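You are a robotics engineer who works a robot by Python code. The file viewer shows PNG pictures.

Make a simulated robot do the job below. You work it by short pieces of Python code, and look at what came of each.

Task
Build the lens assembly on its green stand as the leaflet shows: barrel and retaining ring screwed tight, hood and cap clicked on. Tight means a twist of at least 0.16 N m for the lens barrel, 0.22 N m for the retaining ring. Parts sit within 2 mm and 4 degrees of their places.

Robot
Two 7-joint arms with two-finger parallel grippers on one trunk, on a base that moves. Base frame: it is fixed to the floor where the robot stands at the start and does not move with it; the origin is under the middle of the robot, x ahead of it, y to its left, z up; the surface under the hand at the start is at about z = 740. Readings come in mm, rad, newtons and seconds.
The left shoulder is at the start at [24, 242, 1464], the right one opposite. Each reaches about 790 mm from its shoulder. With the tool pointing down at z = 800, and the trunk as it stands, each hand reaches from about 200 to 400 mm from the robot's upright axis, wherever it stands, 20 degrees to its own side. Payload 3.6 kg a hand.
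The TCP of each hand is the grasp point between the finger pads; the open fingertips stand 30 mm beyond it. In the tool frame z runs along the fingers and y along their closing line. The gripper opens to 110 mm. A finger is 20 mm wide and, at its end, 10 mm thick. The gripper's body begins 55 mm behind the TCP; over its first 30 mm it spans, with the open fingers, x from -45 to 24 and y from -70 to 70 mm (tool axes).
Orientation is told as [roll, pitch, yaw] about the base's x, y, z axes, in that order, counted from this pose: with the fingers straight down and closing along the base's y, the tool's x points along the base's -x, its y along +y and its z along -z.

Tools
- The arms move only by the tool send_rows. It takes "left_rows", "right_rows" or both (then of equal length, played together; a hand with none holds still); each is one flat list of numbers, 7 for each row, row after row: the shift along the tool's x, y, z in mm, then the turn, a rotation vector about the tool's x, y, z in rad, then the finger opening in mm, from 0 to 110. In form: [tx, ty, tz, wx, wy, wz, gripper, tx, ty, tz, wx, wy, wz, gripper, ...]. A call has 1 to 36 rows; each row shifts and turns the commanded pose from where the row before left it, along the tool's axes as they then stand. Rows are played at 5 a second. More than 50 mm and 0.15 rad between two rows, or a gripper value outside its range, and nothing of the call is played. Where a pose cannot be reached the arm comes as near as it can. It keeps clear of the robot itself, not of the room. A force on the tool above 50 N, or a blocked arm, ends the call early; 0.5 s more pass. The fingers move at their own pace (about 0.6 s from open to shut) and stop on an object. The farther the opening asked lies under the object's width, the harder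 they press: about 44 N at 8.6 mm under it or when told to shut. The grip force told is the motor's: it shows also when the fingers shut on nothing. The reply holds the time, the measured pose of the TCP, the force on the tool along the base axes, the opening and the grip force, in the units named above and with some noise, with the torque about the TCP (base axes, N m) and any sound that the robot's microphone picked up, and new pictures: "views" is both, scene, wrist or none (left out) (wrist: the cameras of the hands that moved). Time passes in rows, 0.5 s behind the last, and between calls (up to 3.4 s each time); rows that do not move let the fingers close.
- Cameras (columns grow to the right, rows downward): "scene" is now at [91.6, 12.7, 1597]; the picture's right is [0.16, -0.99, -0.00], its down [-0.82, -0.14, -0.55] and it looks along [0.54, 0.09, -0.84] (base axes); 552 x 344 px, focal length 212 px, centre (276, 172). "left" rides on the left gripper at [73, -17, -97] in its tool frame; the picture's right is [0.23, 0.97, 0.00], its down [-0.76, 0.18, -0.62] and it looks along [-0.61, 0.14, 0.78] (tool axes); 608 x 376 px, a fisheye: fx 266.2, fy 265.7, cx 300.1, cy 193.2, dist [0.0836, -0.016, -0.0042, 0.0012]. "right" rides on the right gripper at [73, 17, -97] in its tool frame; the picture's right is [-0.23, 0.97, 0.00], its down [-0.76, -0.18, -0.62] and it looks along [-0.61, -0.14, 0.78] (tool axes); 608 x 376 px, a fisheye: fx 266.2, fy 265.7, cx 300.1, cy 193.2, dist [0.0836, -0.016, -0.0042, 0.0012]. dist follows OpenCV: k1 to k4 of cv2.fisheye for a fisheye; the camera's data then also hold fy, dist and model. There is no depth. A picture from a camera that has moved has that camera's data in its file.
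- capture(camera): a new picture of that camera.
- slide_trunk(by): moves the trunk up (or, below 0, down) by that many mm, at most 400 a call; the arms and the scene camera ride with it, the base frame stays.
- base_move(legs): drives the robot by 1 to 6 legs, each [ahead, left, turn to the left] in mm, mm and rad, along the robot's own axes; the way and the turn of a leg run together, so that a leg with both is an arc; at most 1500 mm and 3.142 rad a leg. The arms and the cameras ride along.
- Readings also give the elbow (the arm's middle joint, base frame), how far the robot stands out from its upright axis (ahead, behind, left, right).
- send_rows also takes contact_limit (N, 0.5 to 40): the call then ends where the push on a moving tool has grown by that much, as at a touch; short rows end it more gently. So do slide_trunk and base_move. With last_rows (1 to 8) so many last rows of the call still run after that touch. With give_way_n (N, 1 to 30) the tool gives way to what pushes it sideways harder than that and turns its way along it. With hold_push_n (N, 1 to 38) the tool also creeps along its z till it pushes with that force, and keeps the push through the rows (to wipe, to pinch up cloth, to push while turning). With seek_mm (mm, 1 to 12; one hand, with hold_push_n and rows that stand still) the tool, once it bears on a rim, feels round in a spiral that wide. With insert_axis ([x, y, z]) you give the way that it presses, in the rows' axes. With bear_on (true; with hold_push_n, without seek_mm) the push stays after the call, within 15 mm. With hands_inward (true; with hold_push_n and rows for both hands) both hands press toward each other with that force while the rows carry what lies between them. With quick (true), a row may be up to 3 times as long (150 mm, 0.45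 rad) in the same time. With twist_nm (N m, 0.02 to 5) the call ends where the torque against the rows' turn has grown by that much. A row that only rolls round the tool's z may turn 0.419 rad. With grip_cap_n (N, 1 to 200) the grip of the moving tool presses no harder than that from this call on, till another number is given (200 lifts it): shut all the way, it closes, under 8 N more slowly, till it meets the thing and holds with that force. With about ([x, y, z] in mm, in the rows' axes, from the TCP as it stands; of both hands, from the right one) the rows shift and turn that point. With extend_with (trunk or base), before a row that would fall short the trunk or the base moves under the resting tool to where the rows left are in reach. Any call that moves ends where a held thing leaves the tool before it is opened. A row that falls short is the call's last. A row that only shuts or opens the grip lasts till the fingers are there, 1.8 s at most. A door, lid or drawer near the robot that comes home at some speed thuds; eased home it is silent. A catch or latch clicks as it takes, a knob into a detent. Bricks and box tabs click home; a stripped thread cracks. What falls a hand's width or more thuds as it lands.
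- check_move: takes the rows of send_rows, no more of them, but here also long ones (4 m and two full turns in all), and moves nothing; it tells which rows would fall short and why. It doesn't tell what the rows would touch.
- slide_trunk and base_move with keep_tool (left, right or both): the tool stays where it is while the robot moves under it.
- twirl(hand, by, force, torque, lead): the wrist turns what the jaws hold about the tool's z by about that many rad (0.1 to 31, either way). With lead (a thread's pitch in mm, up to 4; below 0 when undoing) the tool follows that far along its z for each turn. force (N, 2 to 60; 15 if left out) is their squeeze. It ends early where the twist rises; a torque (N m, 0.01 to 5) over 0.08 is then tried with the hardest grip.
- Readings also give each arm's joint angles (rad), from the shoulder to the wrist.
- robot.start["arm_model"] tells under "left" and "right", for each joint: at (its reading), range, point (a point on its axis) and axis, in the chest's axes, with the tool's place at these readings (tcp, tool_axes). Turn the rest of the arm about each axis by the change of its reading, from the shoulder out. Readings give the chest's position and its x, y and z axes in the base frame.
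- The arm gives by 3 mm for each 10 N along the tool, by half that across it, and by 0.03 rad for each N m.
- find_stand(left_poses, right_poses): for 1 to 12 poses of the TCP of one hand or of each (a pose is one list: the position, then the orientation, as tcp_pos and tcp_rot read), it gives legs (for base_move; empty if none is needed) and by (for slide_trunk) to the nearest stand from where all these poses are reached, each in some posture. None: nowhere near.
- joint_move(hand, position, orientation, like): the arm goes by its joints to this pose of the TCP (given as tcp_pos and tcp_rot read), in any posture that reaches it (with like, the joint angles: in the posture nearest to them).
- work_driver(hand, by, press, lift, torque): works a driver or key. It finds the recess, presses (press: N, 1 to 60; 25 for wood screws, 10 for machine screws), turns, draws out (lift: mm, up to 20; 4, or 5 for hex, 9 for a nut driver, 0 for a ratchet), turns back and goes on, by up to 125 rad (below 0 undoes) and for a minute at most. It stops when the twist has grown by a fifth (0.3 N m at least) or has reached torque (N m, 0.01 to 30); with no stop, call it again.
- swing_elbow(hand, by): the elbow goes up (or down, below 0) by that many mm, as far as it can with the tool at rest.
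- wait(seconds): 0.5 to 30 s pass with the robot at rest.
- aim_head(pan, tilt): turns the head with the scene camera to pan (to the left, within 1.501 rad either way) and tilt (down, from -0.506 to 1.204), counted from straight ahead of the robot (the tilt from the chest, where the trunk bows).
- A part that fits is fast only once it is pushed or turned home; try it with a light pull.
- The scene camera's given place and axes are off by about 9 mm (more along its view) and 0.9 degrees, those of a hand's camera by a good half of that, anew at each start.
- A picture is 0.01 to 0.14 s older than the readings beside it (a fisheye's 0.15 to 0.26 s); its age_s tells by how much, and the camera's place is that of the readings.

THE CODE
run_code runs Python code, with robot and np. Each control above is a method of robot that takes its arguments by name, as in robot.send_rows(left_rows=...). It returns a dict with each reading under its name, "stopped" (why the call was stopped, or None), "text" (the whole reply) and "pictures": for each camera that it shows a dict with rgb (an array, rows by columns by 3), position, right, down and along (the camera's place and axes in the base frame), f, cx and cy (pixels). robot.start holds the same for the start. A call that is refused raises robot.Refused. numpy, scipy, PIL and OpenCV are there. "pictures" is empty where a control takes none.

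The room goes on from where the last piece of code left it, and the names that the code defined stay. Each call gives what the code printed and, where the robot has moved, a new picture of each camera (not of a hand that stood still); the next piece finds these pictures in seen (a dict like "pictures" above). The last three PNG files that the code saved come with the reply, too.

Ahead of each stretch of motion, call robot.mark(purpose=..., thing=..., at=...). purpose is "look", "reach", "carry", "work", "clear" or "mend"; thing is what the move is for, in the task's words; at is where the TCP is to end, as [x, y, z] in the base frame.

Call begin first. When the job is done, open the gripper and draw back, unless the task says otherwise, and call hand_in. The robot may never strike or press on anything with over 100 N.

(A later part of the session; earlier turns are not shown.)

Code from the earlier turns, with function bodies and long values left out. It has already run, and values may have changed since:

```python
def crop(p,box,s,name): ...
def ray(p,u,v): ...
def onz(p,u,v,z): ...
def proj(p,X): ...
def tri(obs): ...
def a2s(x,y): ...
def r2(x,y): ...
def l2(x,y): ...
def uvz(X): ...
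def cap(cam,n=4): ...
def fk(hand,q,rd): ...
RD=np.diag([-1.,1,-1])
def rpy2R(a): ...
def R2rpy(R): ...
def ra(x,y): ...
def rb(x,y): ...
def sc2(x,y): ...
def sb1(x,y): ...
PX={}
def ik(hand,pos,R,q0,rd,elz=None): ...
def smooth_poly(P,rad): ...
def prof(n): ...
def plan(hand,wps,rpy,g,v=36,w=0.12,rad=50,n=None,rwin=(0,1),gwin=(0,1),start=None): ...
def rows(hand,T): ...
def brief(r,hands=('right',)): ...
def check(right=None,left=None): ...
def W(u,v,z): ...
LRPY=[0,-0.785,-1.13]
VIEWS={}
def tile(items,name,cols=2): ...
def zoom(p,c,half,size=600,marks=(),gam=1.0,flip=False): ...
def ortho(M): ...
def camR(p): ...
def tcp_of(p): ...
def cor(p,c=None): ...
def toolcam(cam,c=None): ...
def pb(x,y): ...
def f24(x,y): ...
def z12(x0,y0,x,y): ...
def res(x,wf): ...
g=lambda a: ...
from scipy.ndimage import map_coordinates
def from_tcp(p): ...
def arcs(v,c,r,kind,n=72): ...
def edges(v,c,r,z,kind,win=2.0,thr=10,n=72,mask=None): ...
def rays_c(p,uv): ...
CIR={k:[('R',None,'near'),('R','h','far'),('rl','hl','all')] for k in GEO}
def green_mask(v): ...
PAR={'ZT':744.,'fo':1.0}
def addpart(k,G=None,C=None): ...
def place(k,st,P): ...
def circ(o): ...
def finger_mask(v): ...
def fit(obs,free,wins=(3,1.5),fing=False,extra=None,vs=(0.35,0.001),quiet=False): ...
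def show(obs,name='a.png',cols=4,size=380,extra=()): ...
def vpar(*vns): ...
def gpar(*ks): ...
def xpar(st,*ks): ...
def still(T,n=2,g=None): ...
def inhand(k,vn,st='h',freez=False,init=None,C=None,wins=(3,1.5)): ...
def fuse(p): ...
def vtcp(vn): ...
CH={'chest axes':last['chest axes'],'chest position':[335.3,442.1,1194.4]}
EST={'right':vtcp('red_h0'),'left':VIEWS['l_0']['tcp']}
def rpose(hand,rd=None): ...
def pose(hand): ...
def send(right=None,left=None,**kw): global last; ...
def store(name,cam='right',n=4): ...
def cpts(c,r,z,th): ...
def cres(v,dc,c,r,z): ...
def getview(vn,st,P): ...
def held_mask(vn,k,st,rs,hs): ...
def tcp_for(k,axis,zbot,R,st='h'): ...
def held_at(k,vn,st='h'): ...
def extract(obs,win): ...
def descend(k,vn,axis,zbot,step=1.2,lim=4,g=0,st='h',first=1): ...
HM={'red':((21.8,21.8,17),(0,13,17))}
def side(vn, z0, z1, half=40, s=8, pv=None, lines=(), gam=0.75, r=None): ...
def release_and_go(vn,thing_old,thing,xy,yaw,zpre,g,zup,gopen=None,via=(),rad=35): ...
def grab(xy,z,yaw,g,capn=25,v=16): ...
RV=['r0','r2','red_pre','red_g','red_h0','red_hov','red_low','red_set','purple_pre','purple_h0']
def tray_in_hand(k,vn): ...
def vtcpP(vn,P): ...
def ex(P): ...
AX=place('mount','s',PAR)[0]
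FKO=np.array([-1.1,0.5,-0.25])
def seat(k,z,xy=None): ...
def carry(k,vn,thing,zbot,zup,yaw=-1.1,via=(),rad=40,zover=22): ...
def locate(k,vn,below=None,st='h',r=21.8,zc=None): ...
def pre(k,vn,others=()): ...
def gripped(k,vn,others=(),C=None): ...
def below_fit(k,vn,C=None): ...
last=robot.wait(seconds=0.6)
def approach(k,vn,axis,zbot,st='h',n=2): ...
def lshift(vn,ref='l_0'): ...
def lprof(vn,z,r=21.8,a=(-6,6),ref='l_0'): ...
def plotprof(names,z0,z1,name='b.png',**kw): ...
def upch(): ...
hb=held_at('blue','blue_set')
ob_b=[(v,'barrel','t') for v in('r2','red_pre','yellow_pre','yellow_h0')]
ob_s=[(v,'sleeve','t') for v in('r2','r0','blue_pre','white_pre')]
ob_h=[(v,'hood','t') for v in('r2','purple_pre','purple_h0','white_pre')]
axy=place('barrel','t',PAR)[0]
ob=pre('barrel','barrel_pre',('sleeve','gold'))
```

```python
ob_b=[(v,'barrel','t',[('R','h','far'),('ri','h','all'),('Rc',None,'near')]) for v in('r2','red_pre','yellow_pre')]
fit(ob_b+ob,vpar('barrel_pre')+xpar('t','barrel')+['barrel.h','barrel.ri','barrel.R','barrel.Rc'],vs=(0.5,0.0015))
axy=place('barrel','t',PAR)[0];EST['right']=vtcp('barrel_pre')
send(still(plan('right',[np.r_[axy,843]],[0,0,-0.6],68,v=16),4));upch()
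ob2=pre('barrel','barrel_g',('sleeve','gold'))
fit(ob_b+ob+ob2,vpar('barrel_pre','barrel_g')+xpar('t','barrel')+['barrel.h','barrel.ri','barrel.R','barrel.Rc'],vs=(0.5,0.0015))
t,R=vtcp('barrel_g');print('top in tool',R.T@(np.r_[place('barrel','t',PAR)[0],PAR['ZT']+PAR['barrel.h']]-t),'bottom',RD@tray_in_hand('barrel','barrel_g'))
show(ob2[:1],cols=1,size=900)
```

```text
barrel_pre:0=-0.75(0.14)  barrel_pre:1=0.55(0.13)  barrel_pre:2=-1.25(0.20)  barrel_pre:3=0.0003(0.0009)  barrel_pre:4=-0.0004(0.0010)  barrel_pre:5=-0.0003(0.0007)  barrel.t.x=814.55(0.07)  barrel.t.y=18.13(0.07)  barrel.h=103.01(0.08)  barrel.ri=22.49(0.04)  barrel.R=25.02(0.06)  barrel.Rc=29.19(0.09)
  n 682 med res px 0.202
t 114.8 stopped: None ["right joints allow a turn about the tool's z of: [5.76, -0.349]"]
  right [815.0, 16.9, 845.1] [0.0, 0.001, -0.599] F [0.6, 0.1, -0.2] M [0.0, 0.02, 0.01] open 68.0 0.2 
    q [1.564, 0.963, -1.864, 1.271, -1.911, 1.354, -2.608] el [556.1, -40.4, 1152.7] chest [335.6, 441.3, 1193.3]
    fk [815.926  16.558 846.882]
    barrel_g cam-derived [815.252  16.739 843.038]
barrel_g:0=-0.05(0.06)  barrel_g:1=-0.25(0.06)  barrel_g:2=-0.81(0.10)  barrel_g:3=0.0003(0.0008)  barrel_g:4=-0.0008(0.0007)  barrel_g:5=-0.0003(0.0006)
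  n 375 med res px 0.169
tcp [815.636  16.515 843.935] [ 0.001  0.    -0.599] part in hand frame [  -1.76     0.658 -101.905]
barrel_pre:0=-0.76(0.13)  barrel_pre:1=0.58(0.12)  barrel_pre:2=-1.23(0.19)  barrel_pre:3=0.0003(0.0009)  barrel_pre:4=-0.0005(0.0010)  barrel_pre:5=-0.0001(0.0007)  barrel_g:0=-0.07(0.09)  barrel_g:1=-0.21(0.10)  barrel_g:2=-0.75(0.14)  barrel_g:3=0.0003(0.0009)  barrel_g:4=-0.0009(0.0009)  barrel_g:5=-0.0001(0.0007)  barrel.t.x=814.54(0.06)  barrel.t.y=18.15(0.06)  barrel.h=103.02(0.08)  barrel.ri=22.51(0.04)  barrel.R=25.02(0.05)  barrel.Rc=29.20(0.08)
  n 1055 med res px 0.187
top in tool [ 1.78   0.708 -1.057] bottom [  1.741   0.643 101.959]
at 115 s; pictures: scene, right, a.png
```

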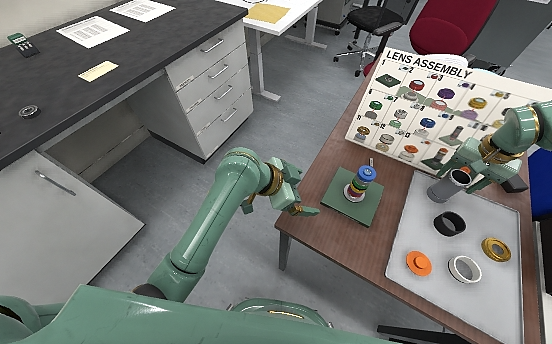

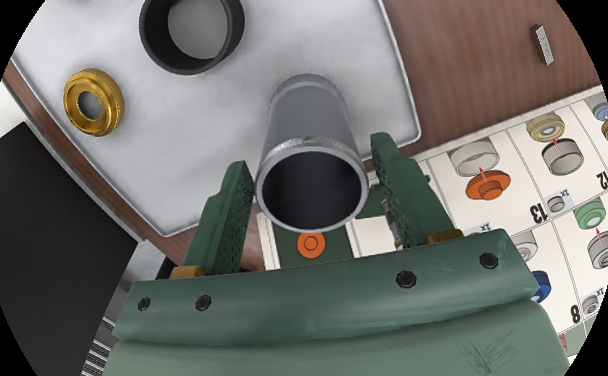

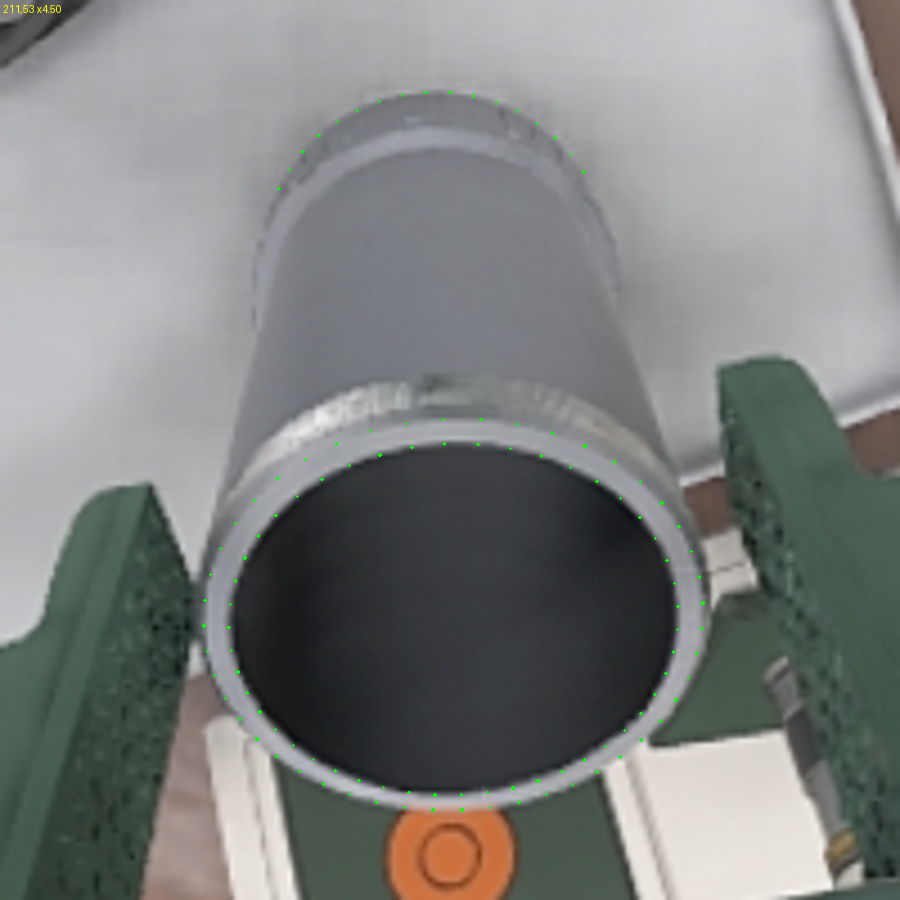

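```python
EST['right']=vtcp('barrel_g');t,R=EST['right']
send(still([(t+R@[1.3,0.5,0.5],R,59)],4))
ob2=pre('barrel','barrel_g2',('sleeve','gold'))
t,R=vtcp('barrel_g2');print('top in tool',R.T@(np.r_[place('barrel','t',PAR)[0],PAR['ZT']+PAR['barrel.h']]-t),'bottom',RD@tray_in_hand('barrel','barrel_g2'))
```

```text
t 115.9 stopped: None ["right joints allow a turn about the tool's z of: [5.76, -0.349]"]
  right [816.2, 16.3, 842.3] [0.0, 0.002, -0.599] F [-0.5, 0.6, -0.3] M [0.01, -0.02, -0.03] open 58.8 0.0 
    q [1.56, 0.963, -1.864, 1.271, -1.911, 1.353, -2.604] el [558.3, -37.8, 1152.3] chest [335.6, 441.3, 1193.3]
    fk [814.706  16.537 845.055]
    barrel_g2 cam-derived [816.784  17.234 843.088]
barrel_g2:0=-0.79(0.07)  barrel_g2:1=0.42(0.06)  barrel_g2:2=-0.76(0.11)  barrel_g2:3=-0.0005(0.0008)  barrel_g2:4=-0.0006(0.0008)  barrel_g2:5=0.0001(0.0006)
  n 360 med res px 0.17
tcp [815.243  17.178 843.006] [ 0.001  0.001 -0.599] part in hand frame [  -0.986    0.294 -100.977]
top in tool [ 1.13   0.41  -2.039] bottom [  0.986   0.294 100.977]
at 116 s; pictures: scene, right
```

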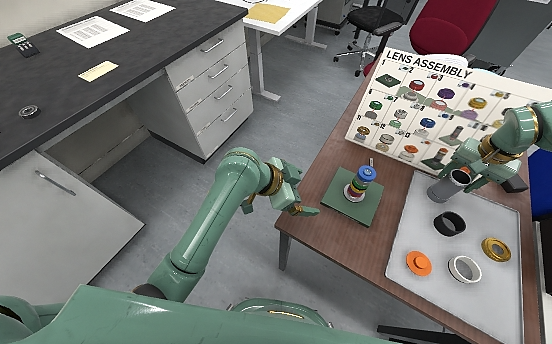

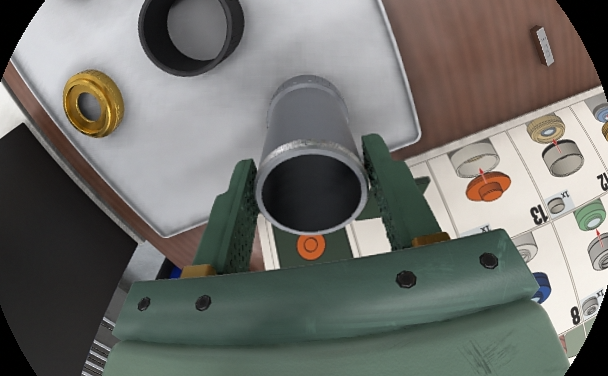

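```python
t,R=EST['right']
send([(t+R@[0.8,0.3,0],R,59)]+[(t+R@[0.8,0.3,0],R,0)]*2,grip_cap_n=25)
store('barrel_h0')
fit([('barrel_h0',j,'t') for j in('sleeve','gold')],vpar('barrel_h0'),vs=(0.6,0.0015),quiet=True)
e=tray_in_hand('barrel','barrel_h0');print(e)
CT=[('R','h','all'),('ri','h','all')];CB=[('Rc',None,'near')]
inhand('barrel','barrel_h0',st='ht',init=e,freez=True,C=CT);e[2]=PAR['barrel.ht.z']
o=inhand('barrel','barrel_h0',init=e,C=CB)
show([('barrel_h0','barrel','ht',CT),o],cols=2,size=700)
```

```text
t 117.6 stopped: None ["right joints allow a turn about the tool's z of: [5.76, -0.349]"]
  right [815.2, 18.9, 843.2] [0.0, 0.002, -0.599] F [0.4, -1.1, -0.1] M [-0.03, -0.02, 0.02] open 51.0 22.8 
    q [1.562, 0.965, -1.864, 1.281, -1.915, 1.354, -2.597] el [555.0, -40.5, 1153.4] chest [335.8, 441.1, 1193.3]
    fk [814.066  18.401 845.802]
    barrel_h0 cam-derived [814.686  19.316 842.307]
[   0.951    0.181 -100.353]
barrel.ht.x=0.28(0.14)  barrel.ht.y=-0.20(0.06)  barrel.ht.z=-100.04(0.17)
  n 99 med res px 0.18
barrel.h.x=0.45(0.13)  barrel.h.y=-0.37(0.20)
  n 25 med res px 0.137
at 118 s; pictures: scene, right, a.png
```

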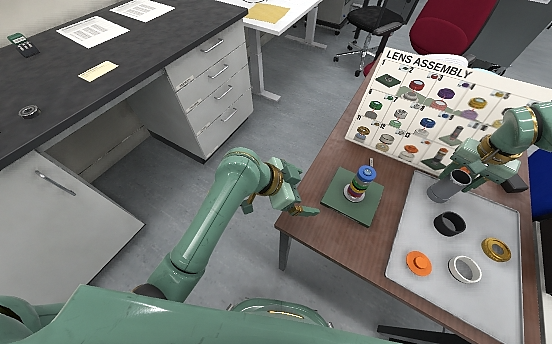

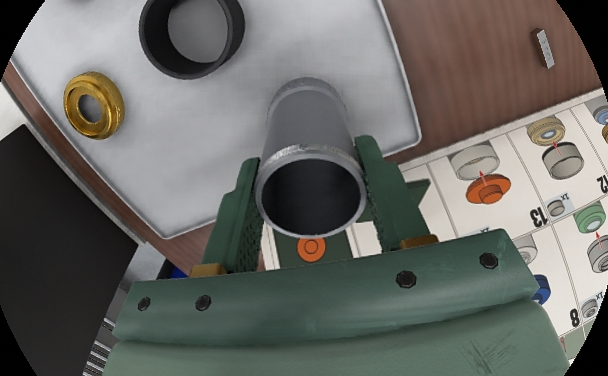

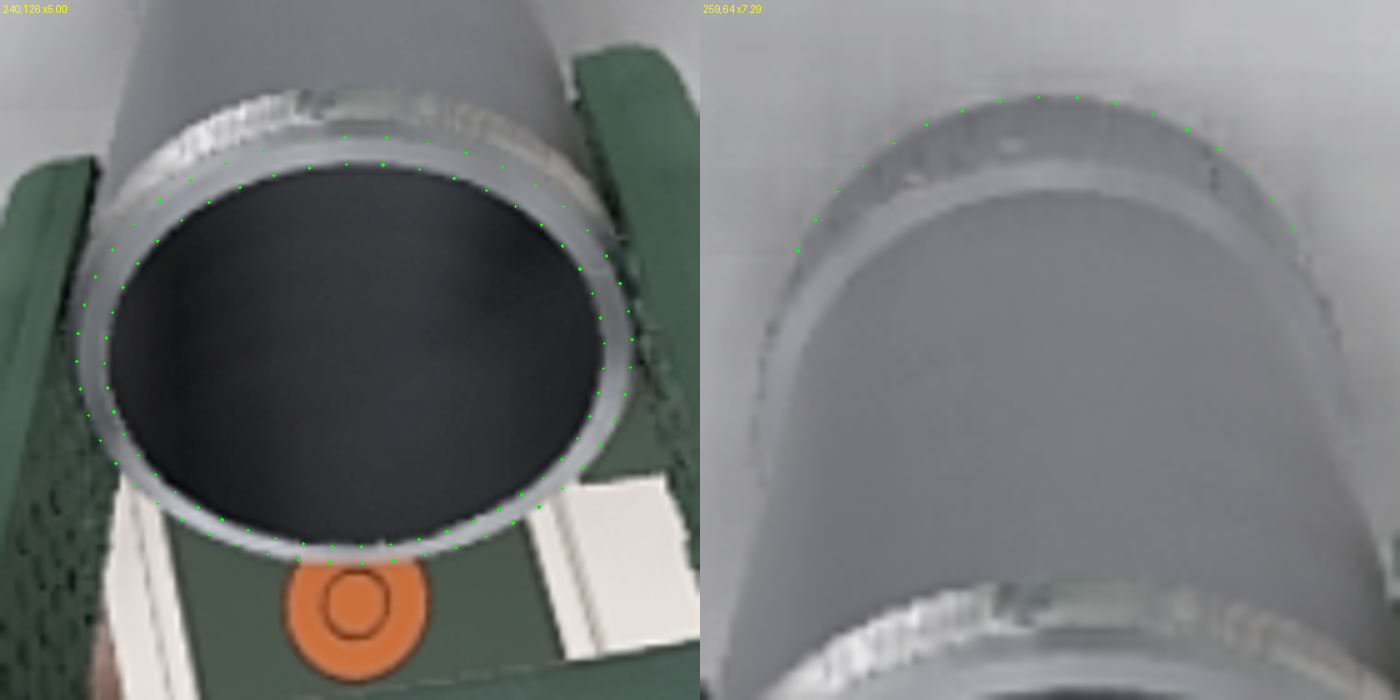

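```python
HM['barrel']=((29.3,29.3,26),(0,21,103))
carry('barrel','barrel_h0','lens barrel',889,925,yaw=0.15,via=[[785,170,1010]],rad=[50,50,20],zover=25);upch()
def locate_b(vn,zc=None,r=21.8):
    if np.linalg.norm(np.array(last['chest position'])-CH['chest position'])<3.5:
        t,R=EST['right'];EST['right']=((t+2*(fk('right',last['right_joint angles'],CH)[0]-FKO))/3,R)
    store(vn);store('l_'+vn,'left');held_mask(vn,'barrel','h',*HM['barrel'])
    fit([(vn,'mount','s',[('Rf','hf',(0,115)),('Sp','hp','all')])],vpar(vn),vs=(0.7,0.0012),quiet=True)
    inhand('barrel',vn,st='ht',freez=True,C=CT);inhand('barrel',vn,st='h2',init=[PAR[f'barrel.h.{a}'] for a in 'xyz'],C=CB)
    hb=held_at('barrel',vn);t,R=vtcp(vn);ht=t+R@RD@np.array([PAR['barrel.ht.x'],PAR['barrel.ht.y'],PAR['barrel.ht.z']+103])
    print('bottom',hb,'off',hb[:2]-AX,'top off',ht[:2]-AX,'tcp',t,'prior',VIEWS[vn]['tcp'][0],R2rpy(R))
    v=getview(vn,'s',PAR);mk=[(proj(v,cpts(AX,PAR['mount.Rf'],PAR['mount.s.z'],arcs(v,AX,31,(0,110),48))),'magenta')]
    mk+=[(proj(v,cpts(AX,21.8,PAR[k+'.s.z'],arcs(v,AX,22,'near',48))),'lime') for k in('yellow','black','white') if PAR[k+'.s.z']<hb[2]-30]
    zc=int(zc or hb[2])
    tile([zoom(v,(305,90),55,720,mk,0.75),side('l_'+vn,zc-50,zc+40,pv='l_0',lines=(21.8,29.2),s=8,half=42,r=r)],'a.png')
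FKO=np.array([-0.5,0,1.3])
locate_b('barrel_hov',r=None)
for k in('yellow','black','green','white'): below_fit(k,'barrel_hov',[('R',None,'near')])
```

```text
t 121.3 stopped: None ["right joints allow a turn about the tool's z of: [6.109, -0.349]"]
  right [771.2, 274.9, 989.6] [-0.005, 0.0, 0.144] F [0.8, -0.7, -1.9] M [-0.01, 0.01, 0.04] open 51.0 23.1 
    q [1.874, 0.667, -1.813, 1.801, -1.997, 1.688, -2.676] el [617.8, 32.9, 1226.9] chest [335.8, 441.3, 1193.3]
    fk [769.833 273.453 992.138]
    barrel_hov cam-derived [770.361 274.762 990.122]
barrel.ht.x=0.52(0.14)  barrel.ht.y=-0.31(0.06)  barrel.ht.z=-100.40(0.17)
  n 104 med res px 0.185
barrel.h2.x=0.39(0.19)  barrel.h2.y=-0.50(0.27)
  n 19 med res px 0.198
bottom [770.511 272.742 890.737] off [ 0.805 -1.833] top off [ 0.725 -1.263] tcp [769.876 273.531 990.774] prior [770.313 274.208 990.262] [-0.005 -0.001  0.145]
yellow off axis [0.146 0.654]
black off axis [ 0.236 -0.847]
green off axis [-1.28 -0.13]
white off axis [ 0.266 -0.507]
at 121 s; pictures: scene, right, a.png
```

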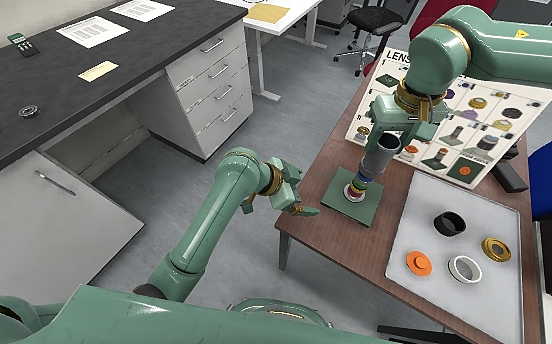

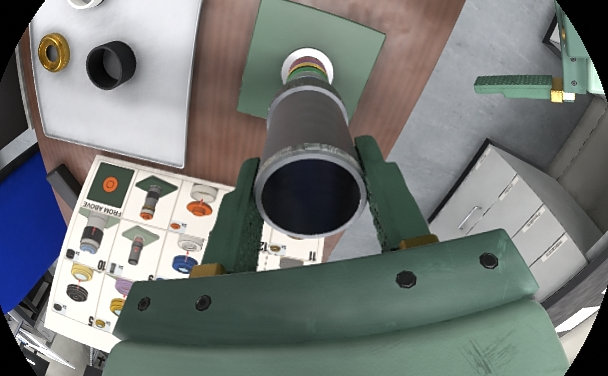

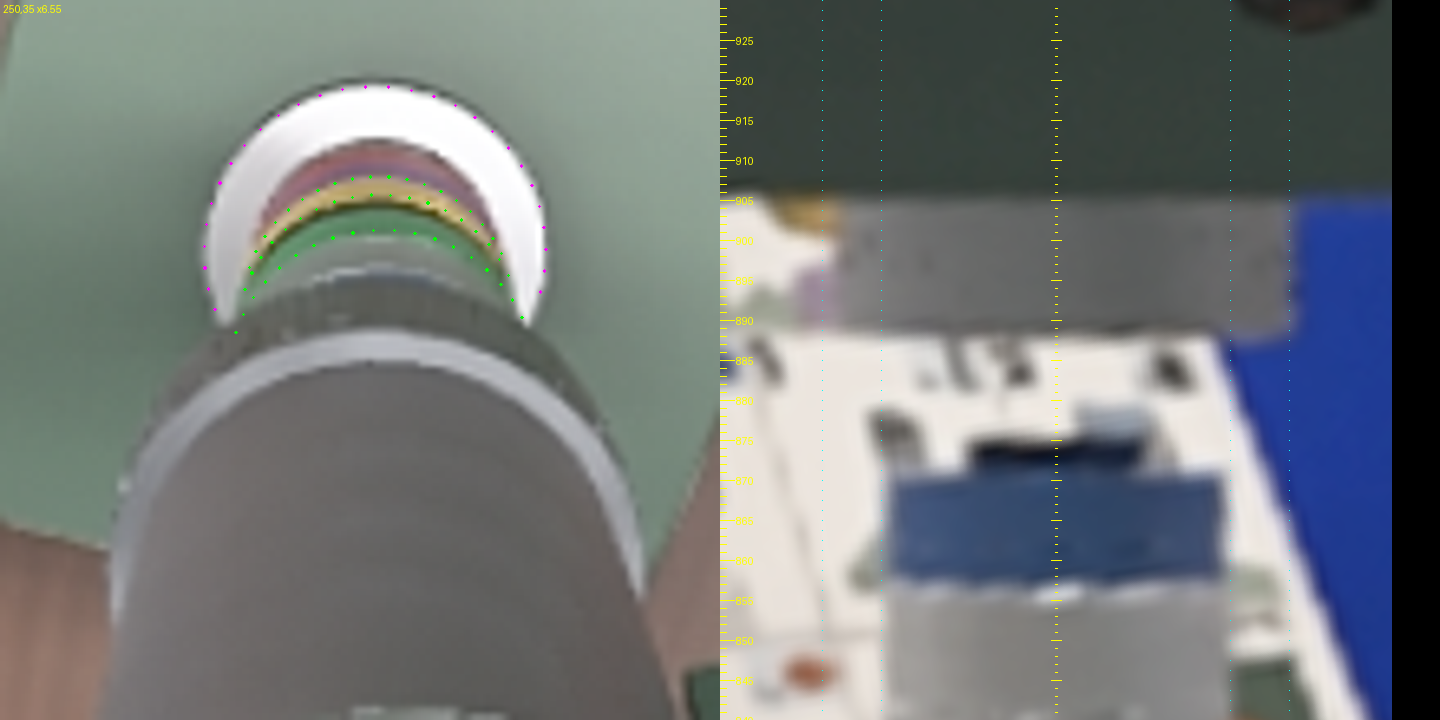

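```python
approach('barrel','barrel_hov',AX+[0.8,-0.6],877,n=3)
locate_b('barrel_low',r=None)
def ledge(vn,z0,z1,r,ref='l_0'):
    v=getview(ref,'s',PAR);d=v['position'][:2]-AX;d/=np.linalg.norm(d);e=np.array([-d[1],d[0]]);out=[]
    im=(VIEWS[vn]['rgb']/255.)**2.2
    for sg in(-1,1):
        a=sg*r+np.arange(-5,5.01,0.1);A,Z=np.meshgrid(a,np.linspace(z0,z1,12))
        uv=proj(v,np.stack([AX[0]+A*e[0],AX[1]+A*e[1],Z],-1).reshape(-1,3))+lshift(vn,ref)
        pr=np.stack([map_coordinates(im[:,:,k],[uv[:,1],uv[:,0]],order=1).reshape(A.shape).mean(0) for k in range(3)],-1)
        G=np.linalg.norm(pr[10:]-pr[:-10],axis=1);w=np.clip(G-0.5*G.max(),0,None);out.append((w*a[5:-5]).sum()/w.sum())
    print(vn,z0,z1,'edges',np.round(out,2),'centre',round(np.mean(out),2),'e',e);return np.mean(out)
ledge('l_barrel_low',879,886,29);ledge('l_barrel_low',863,869,21.8);ledge('l_barrel_low',840,854,21.8);ledge('l_barrel_low',802,812,21.8);ledge('l_barrel_low',778,788,21.8)
```

```text
t 122.8 stopped: None ["right joints allow a turn about the tool's z of: [6.109, -0.349]"]
  right [771.0, 274.8, 975.9] [-0.005, 0.0, 0.144] F [0.5, 1.0, -2.9] M [0.02, -0.01, 0.02] open 51.0 22.9 
    q [1.847, 0.66, -1.82, 1.796, -2.011, 1.662, -2.662] el [622.7, 32.5, 1218.9] chest [335.8, 441.3, 1193.3]
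    fk [770.197 275.182 978.883]
    barrel_low cam-derived [771.528 275.07  975.08 ]
barrel.ht.x=0.50(0.13)  barrel.ht.y=-0.32(0.06)  barrel.ht.z=-100.35(0.17)
  n 101 med res px 0.178
barrel.h2.x=0.37(0.18)  barrel.h2.y=-0.61(0.23)
  n 20 med res px 0.159
bottom [771.132 273.914 876.793] off [ 1.426 -0.661] top off [ 1.286 -0.092] tcp [770.46  274.713 976.829] prior [770.916 275.056 976.501] [-0.005 -0.001  0.145]
l_barrel_low 879 886 edges [-29.45  28.52] centre -0.46 e [-0.877 -0.48 ]
l_barrel_low 863 869 edges [-22.1   21.78] centre -0.16 e [-0.877 -0.48 ]
l_barrel_low 840 854 edges [-21.76  22.52] centre 0.38 e [-0.877 -0.48 ]
l_barrel_low 802 812 edges [-21.77  21.36] centre -0.21 e [-0.877 -0.48 ]
l_barrel_low 778 788 edges [-21.89  20.97] centre -0.46 e [-0.877 -0.48 ]
at 123 s; pictures: scene, right, a.png
```

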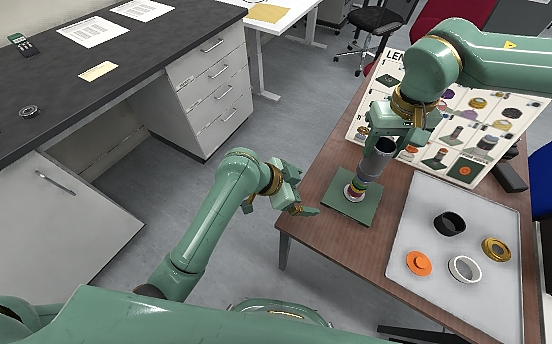

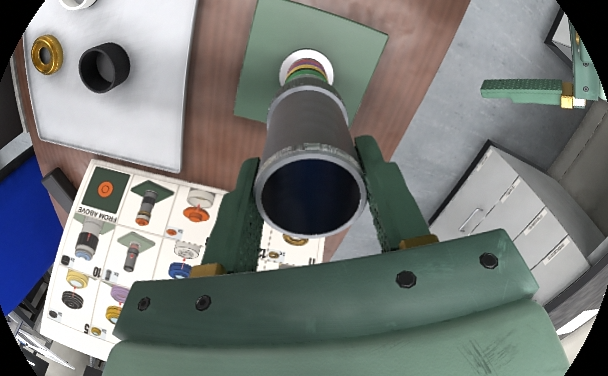

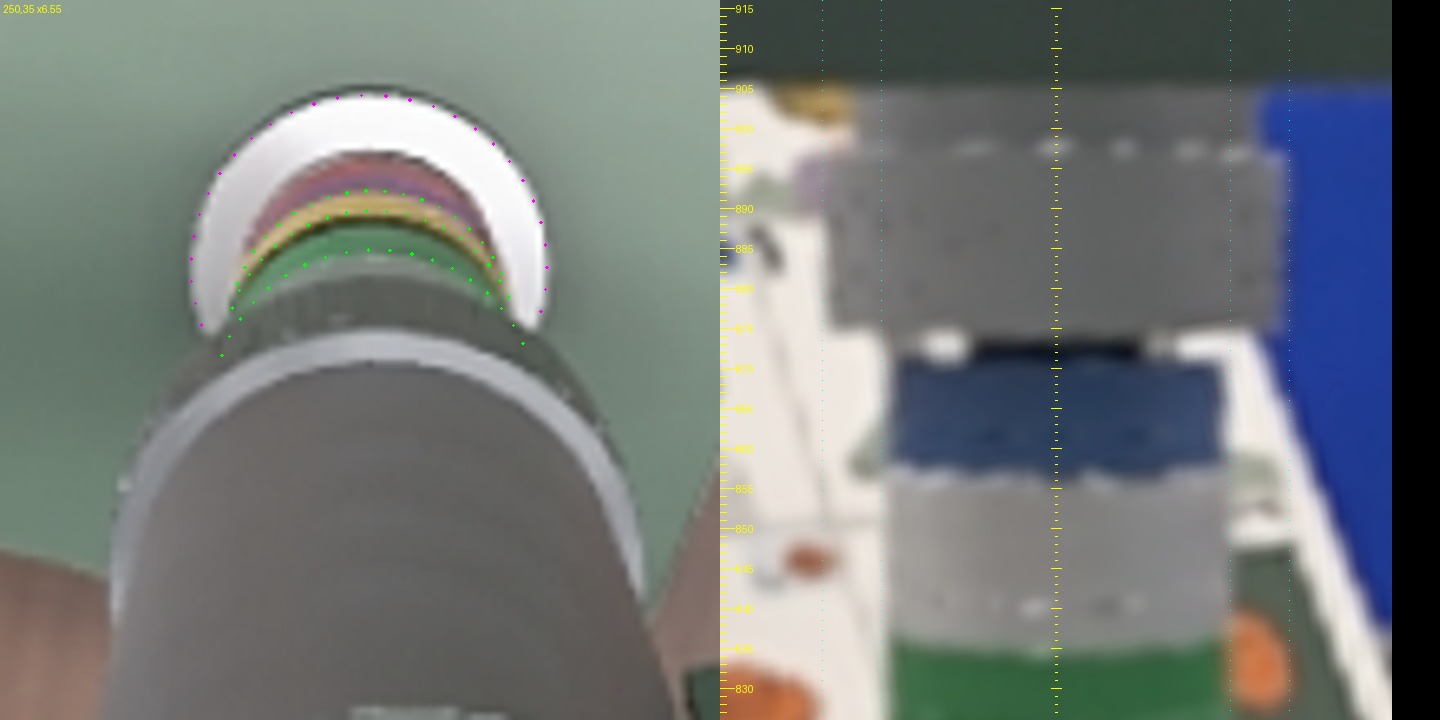

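```python
def slide(k,vn,pts,lim=5,st='h',tail=3,**kw):
    EST['right']=vtcp(vn);t,R=EST['right'];hb=held_at(k,vn,st)
    T=[(t+np.r_[AX+[dx,dy],z]-hb,R,0) for dx,dy,z in pts]
    return send(still(T,tail),contact_limit=lim,**kw)
zs=[875,873,871,869,866,862,858,854,850,846]
slide('barrel','barrel_low',[(np.interp(z,[846,872],[0.6,0.95]),np.interp(z,[846,872],[-0.4,-0.6]),z) for z in zs])
locate_b('barrel_mid',r=None)
hb=held_at('barrel','barrel_mid');ledge('l_barrel_mid',hb[2]+3,hb[2]+16,29)
```

```text
t 125.6 stopped: None ["right joints allow a turn about the tool's z of: [6.109, -0.349]"]
  right [769.2, 278.0, 946.0] [-0.005, 0.0, 0.144] F [-0.6, 0.7, -1.9] M [-0.01, -0.03, -0.01] open 51.0 22.5 
    q [1.785, 0.651, -1.838, 1.787, -2.046, 1.606, -2.627] el [623.4, 37.2, 1203.9] chest [335.8, 441.3, 1193.3]
    fk [768.833 276.003 947.819]
    barrel_mid cam-derived [769.329 276.716 946.199]
barrel.ht.x=0.46(0.13)  barrel.ht.y=-0.29(0.06)  barrel.ht.z=-100.27(0.16)
  n 107 med res px 0.161
barrel.h2.x=0.48(0.17)  barrel.h2.y=-0.56(0.20)
  n 23 med res px 0.241
bottom [769.884 275.069 846.33 ] off [0.178 0.494] top off [-0.03   1.124] tcp [769.185 275.91  946.366] prior [769.351 276.348 946.301] [-0.006 -0.001  0.144]
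l_barrel_mid 849.3302597963767 862.3302597963767 edges [-29.29  29.87] centre 0.29 e [-0.877 -0.48 ]
at 126 s; pictures: scene, right, a.png
```

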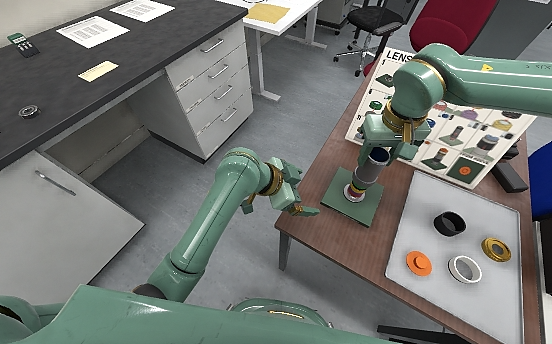

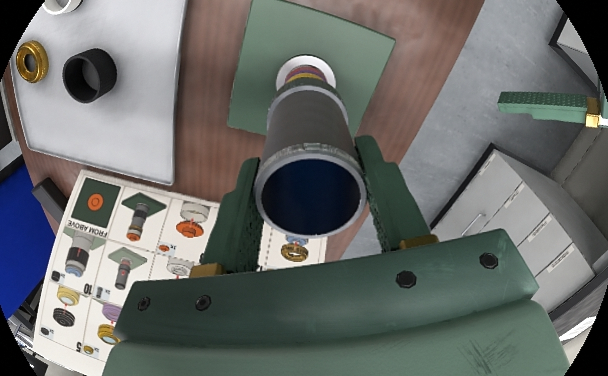

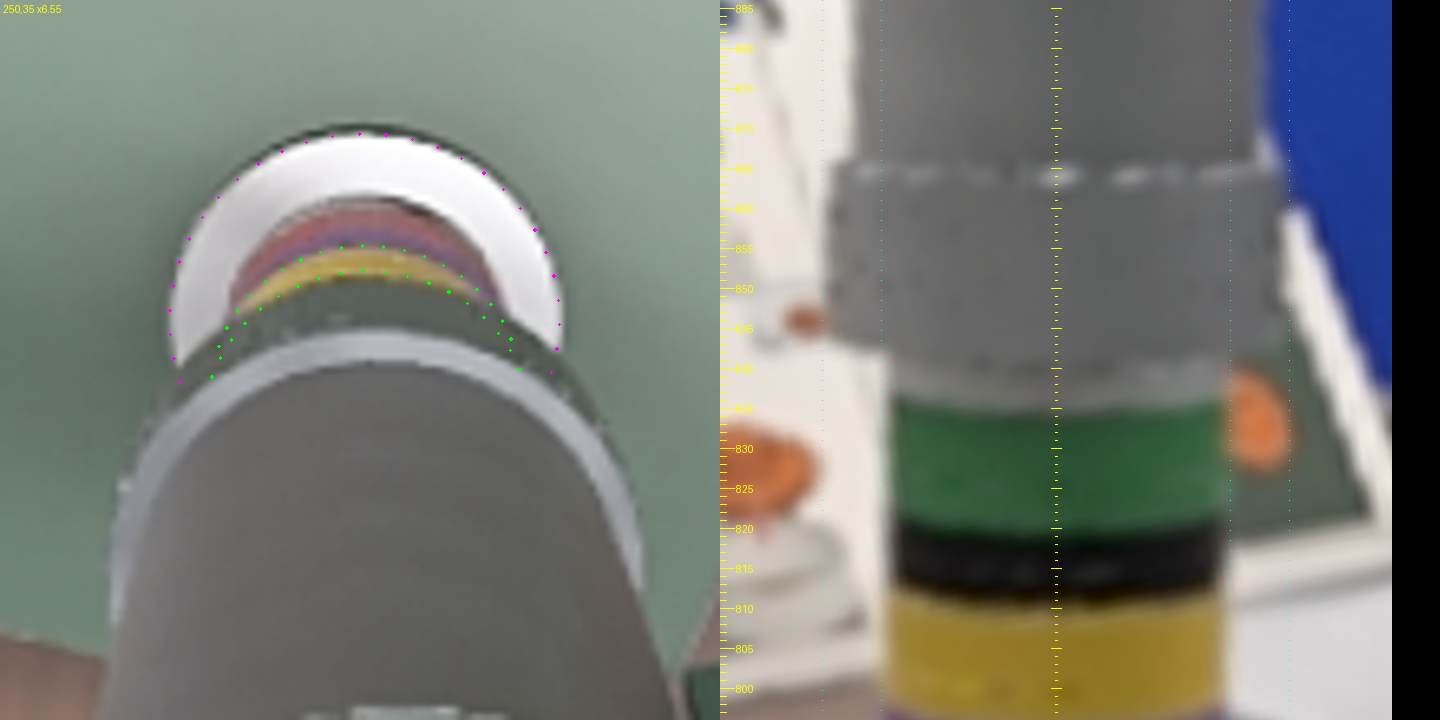

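```python
EST['right']=vtcp('barrel_mid')
Rb=rpy2R([-0.002,0.0,0.144]);zs=list(np.arange(841.5,782,-4.8))+list(np.arange(781,761,-2.2))
T=[(tcp_for('barrel',AX+[0.35,0.2],z,Rb),Rb,0) for z in zs]
send(still(T,2),contact_limit=5);upch()
locate_b('barrel_down',r=29.2,zc=790)
```

```text
t 130.1 stopped: stopped in row 20 (right hand): the force on the tool changed by as much as was asked; the commanded pose now lies on the row's line, as far along as the tool got ["right joints allow a turn about the tool's z of: [6.109, -0.524]", "stopped in row 20 (right hand): the force on the tool changed by as much as was asked; the commanded pose now lies on the row's line, as far along as the tool got"]
  right [769.7, 276.2, 874.0] [0.002, -0.003, 0.145] F [-1.0, -0.4, -1.6] M [-0.01, -0.02, 0.0] open 51.0 22.8 
    q [1.637, 0.621, -1.873, 1.712, -2.11, 1.464, -2.581] el [623.3, 40.0, 1161.9] chest [335.5, 441.4, 1193.4]
    fk [769.716 276.122 875.489]
    barrel_down cam-derived [769.474 275.618 874.241]
barrel.ht.x=0.14(0.15)  barrel.ht.y=-0.27(0.06)  barrel.ht.z=-99.91(0.16)
  n 100 med res px 0.148
barrel.h2.x=0.40(0.13)  barrel.h2.y=-0.50(0.19)
  n 25 med res px 0.146
bottom [770.109 275.892 773.877] off [0.403 1.317] top off [-0.086  1.114] tcp [769.451 275.942 873.917] prior [769.854 275.971 874.164] [ 0.002 -0.002  0.145]
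at 130 s; pictures: scene, right, a.png
```

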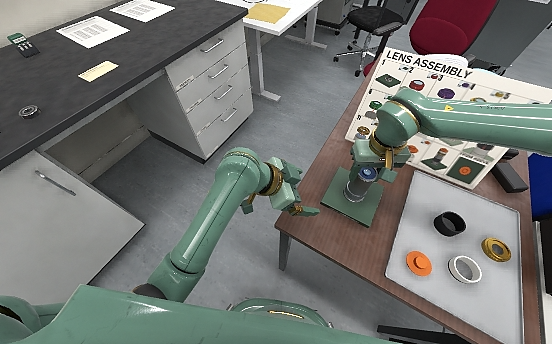

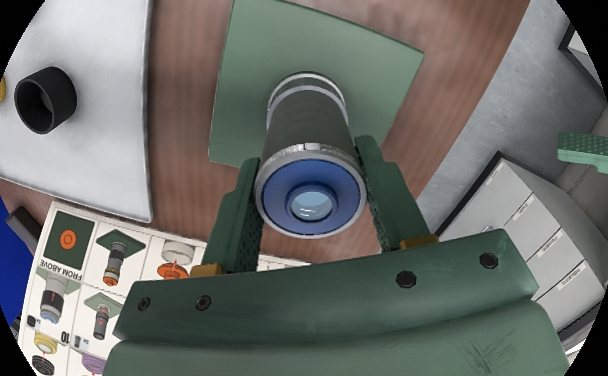

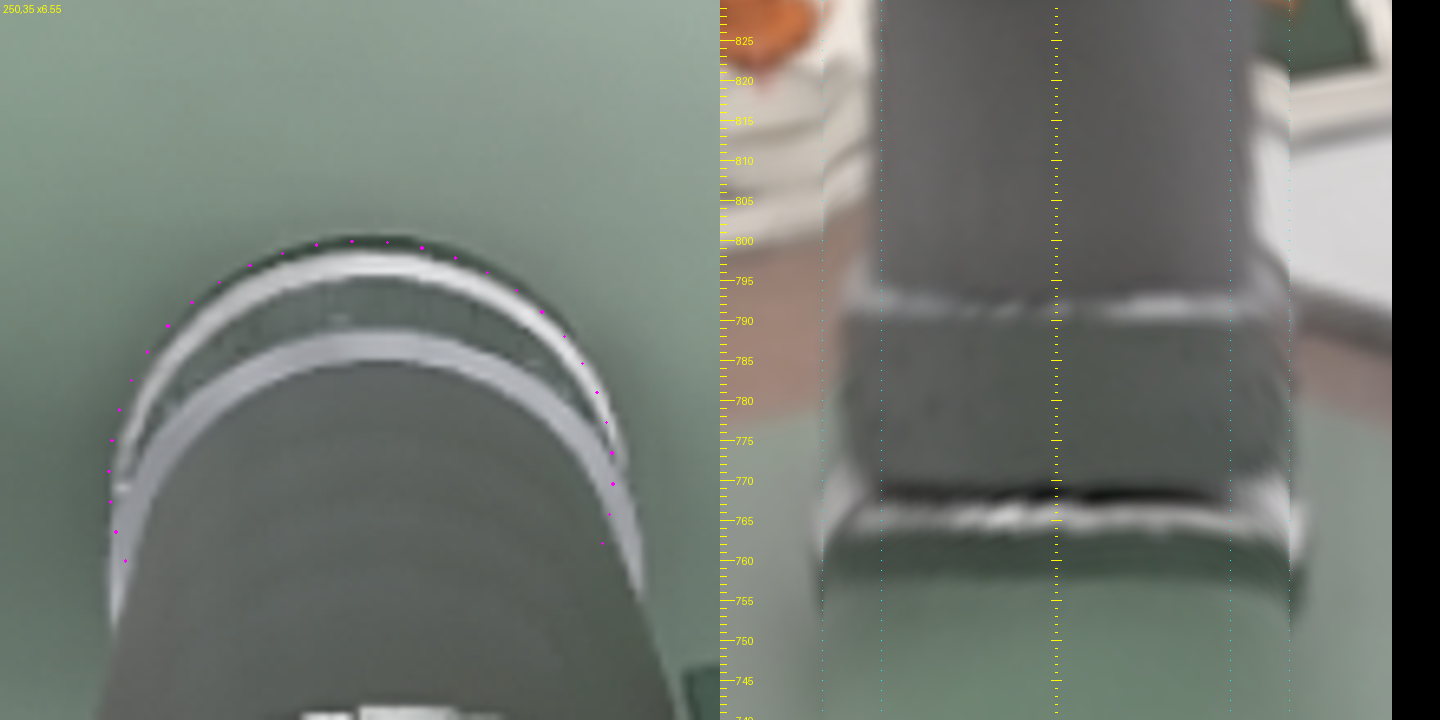

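```python
last=robot.wait(seconds=0.6);brief(last);print(fk('right',last['right_joint angles'],CH)[0])
HM['barrel']=((28,28,26),(0,21,103))
locate_b('barrel_down2',r=29.2,zc=790)
plotprof(['l_barrel_pre','l_barrel_down','l_barrel_down2'],752,806,r=29.2)
crop(VIEWS['barrel_down2'],(235,130,385,250),8,'c.png')
```

```text
t 130.7 stopped: None []
  right [769.5, 276.0, 873.7] [0.004, -0.002, 0.143] F [-0.6, 0.6, -1.3] M [-0.01, 0.01, 0.02] open 51.0 22.5 
    q [1.637, 0.623, -1.873, 1.712, -2.11, 1.464, -2.581] el [623.3, 40.0, 1161.9] chest [335.8, 441.3, 1193.3]
[769.868 275.251 875.478]
    barrel_down2 cam-derived [769.357 275.408 873.952]
barrel.ht.x=0.31(0.14)  barrel.ht.y=-0.32(0.06)  barrel.ht.z=-100.14(0.16)
  n 102 med res px 0.152
barrel.h2.x=0.40(0.13)  barrel.h2.y=-0.51(0.19)
  n 25 med res px 0.156
bottom [770.086 275.02  774.051] off [0.38  0.446] top off [0.137 0.212] tcp [769.49  275.066 874.092] prior [769.959 275.502 874.091] [ 0.002 -0.001  0.144]
at 131 s; pictures: scene, a.png, b.png, c.png
```

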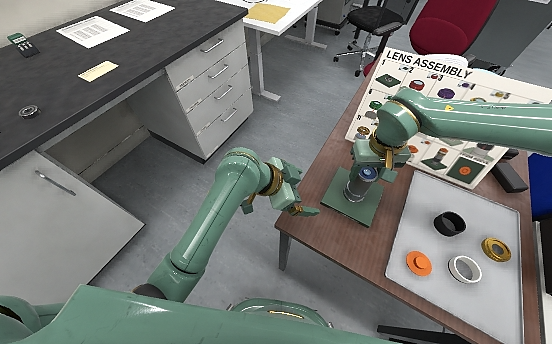

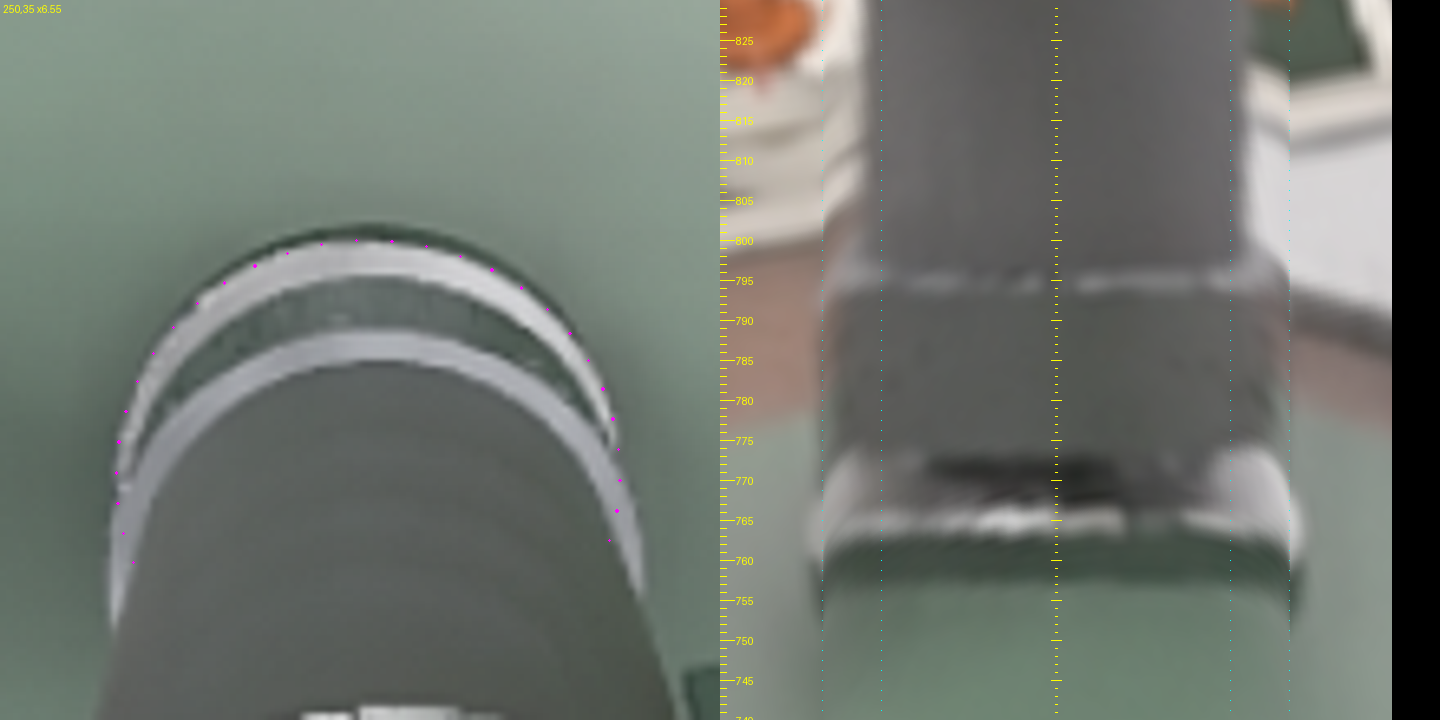

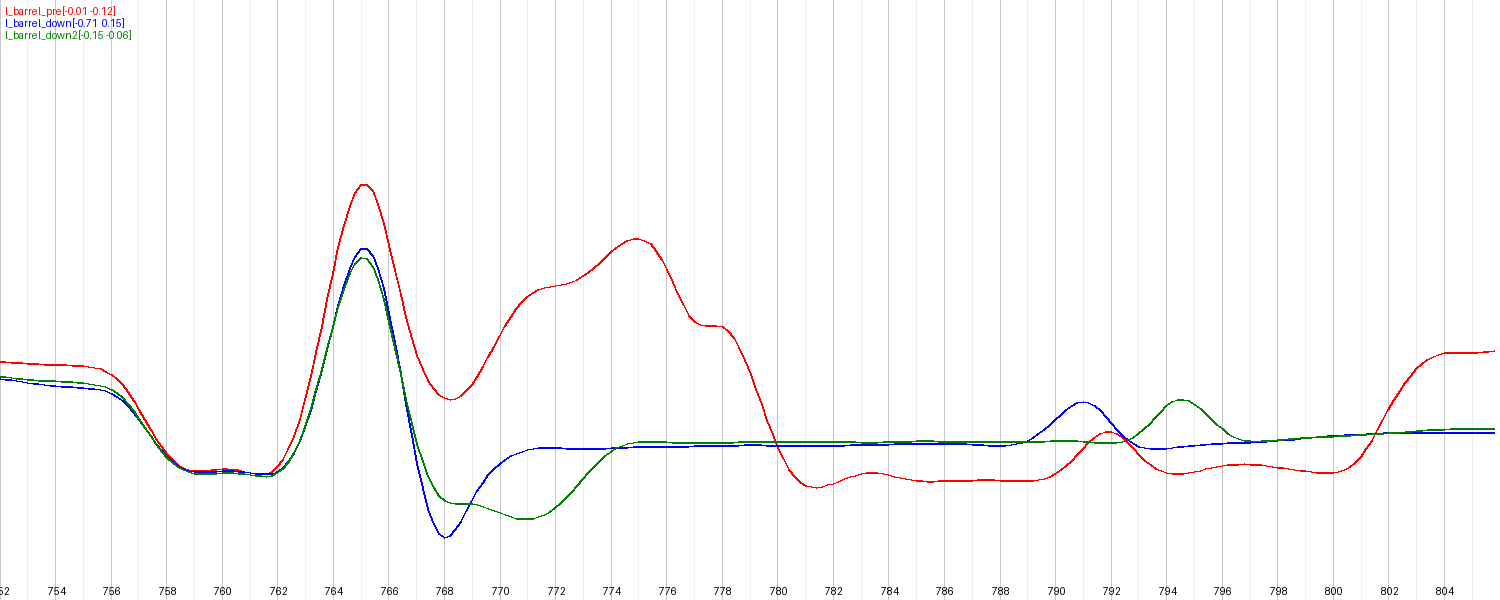

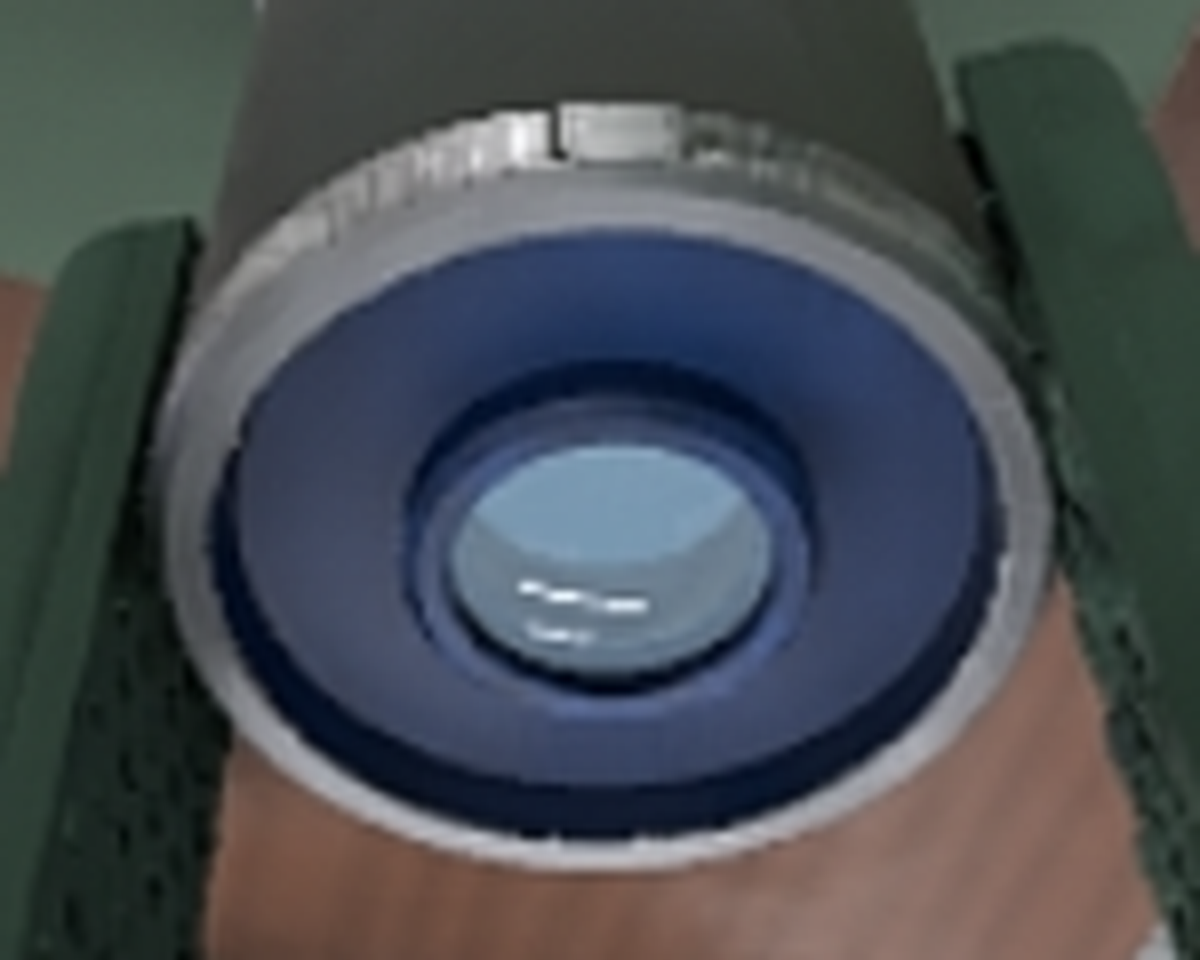

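```python
dd=np.array([-0.397,0.918]);LP=np.r_[AX+84*dd,782.5]
EST['left']=rpose('left');L_STANDBY=EST['left'][0].copy();print(EST['left'][0],LP)
T=plan('left',[LP+[0,0,35],LP+[0,0,10]],LRPY,(110,30),v=25,rad=30,gwin=(0,0.6))
Rl=T[-1][1];T+=[(LP+[0,0,h],Rl,30) for h in(6,3.5,1.5,0,0,0)]
check(left=T)
robot.mark(purpose="work",thing="green stand (hold it down)",at=[float(x) for x in LP])
send(left=T);brief(last)
```

```text
[698.6 437.7 864.4] [736.358 351.687 782.5  ]
every row is in reach
t 133.8 stopped: None ["left joints allow a turn about the tool's z of: [5.411, -0.175]"]
  left [738.7, 352.1, 788.3] [0.002, -0.793, -1.125] F [-0.4, 2.7, 11.9] M [-0.12, 0.08, -0.05] open 28.8 0.1 
    q [0.358, -0.093, -0.609, 1.541, 0.805, -1.271, -0.218] el [439.2, 638.2, 893.4] chest [335.7, 442.5, 1192.4]
    fk [738.061 351.407 790.458]
t 133.8 stopped: None ["left joints allow a turn about the tool's z of: [5.411, -0.175]"]
  right [769.5, 275.0, 872.9] [0.002, -0.004, 0.143] F [0.9, 0.4, -1.5] M [0.01, -0.07, 0.01] open 51.0 23.3 
    q [1.637, 0.625, -1.873, 1.716, -2.112, 1.463, -2.578] el [623.3, 40.0, 1161.9] chest [335.7, 442.5, 1192.4]
at 134 s; pictures: scene, left
```

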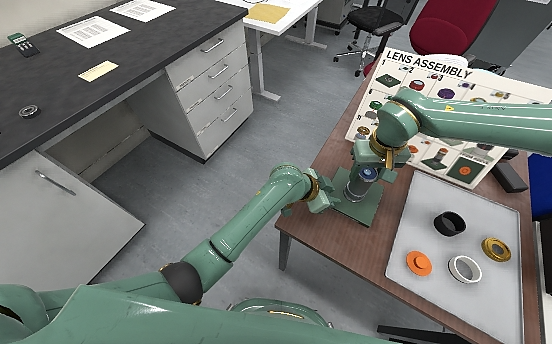

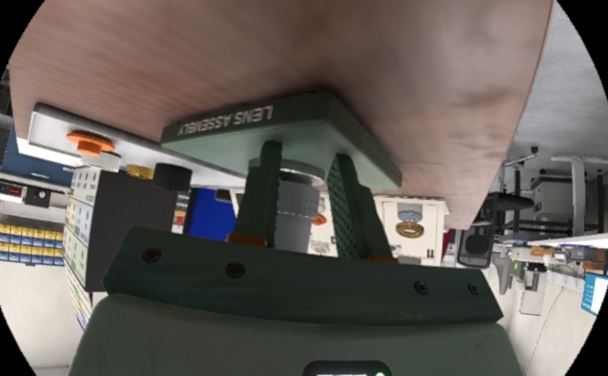

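```python
store('lp_0','left')
robot.mark(purpose="work",thing="lens barrel (screw tight)",at=[769.7,274.6,866])
rws=[0,0,1.5,0,0,0,0]*2+[0,0,0,0,0,0,0]*2+[0,0,0,0,0,0.1,0]+[0,0,0,0,0,0.18,0]*29
last=robot.send_rows(right_rows=rws,hold_push_n=5,twist_nm=0.12,grip_cap_n=14);brief(last,('right','left'))
store('lp_1','left')
tile([zoom(VIEWS[n],(295,185),50,700,flip=True,gam=0.7) for n in('lp_0','lp_1')],'a.png')
```

```text
t 141.1 stopped: None ["right joints allow a turn about the tool's z of: [0.698, -5.76]"]
  right [769.1, 276.4, 868.8] [0.0, 0.004, 1.112] F [0.2, 1.9, 2.6] M [-0.04, 0.02, 0.06] open 51.0 12.9 
    q [1.03, 0.559, -1.047, 1.702, -2.88, 2.166, 2.224] el [581.8, 59.1, 1023.9] chest [335.5, 442.8, 1192.4]
  left [738.7, 352.1, 788.3] [0.002, -0.795, -1.123] F [0.2, 0.8, 10.2] M [-0.14, 0.01, 0.02] open 28.9 0.2 
    q [0.358, -0.093, -0.609, 1.541, 0.805, -1.269, -0.22] el [439.2, 638.2, 893.4] chest [335.5, 442.8, 1192.4]
at 141 s; pictures: scene, right, a.png
```

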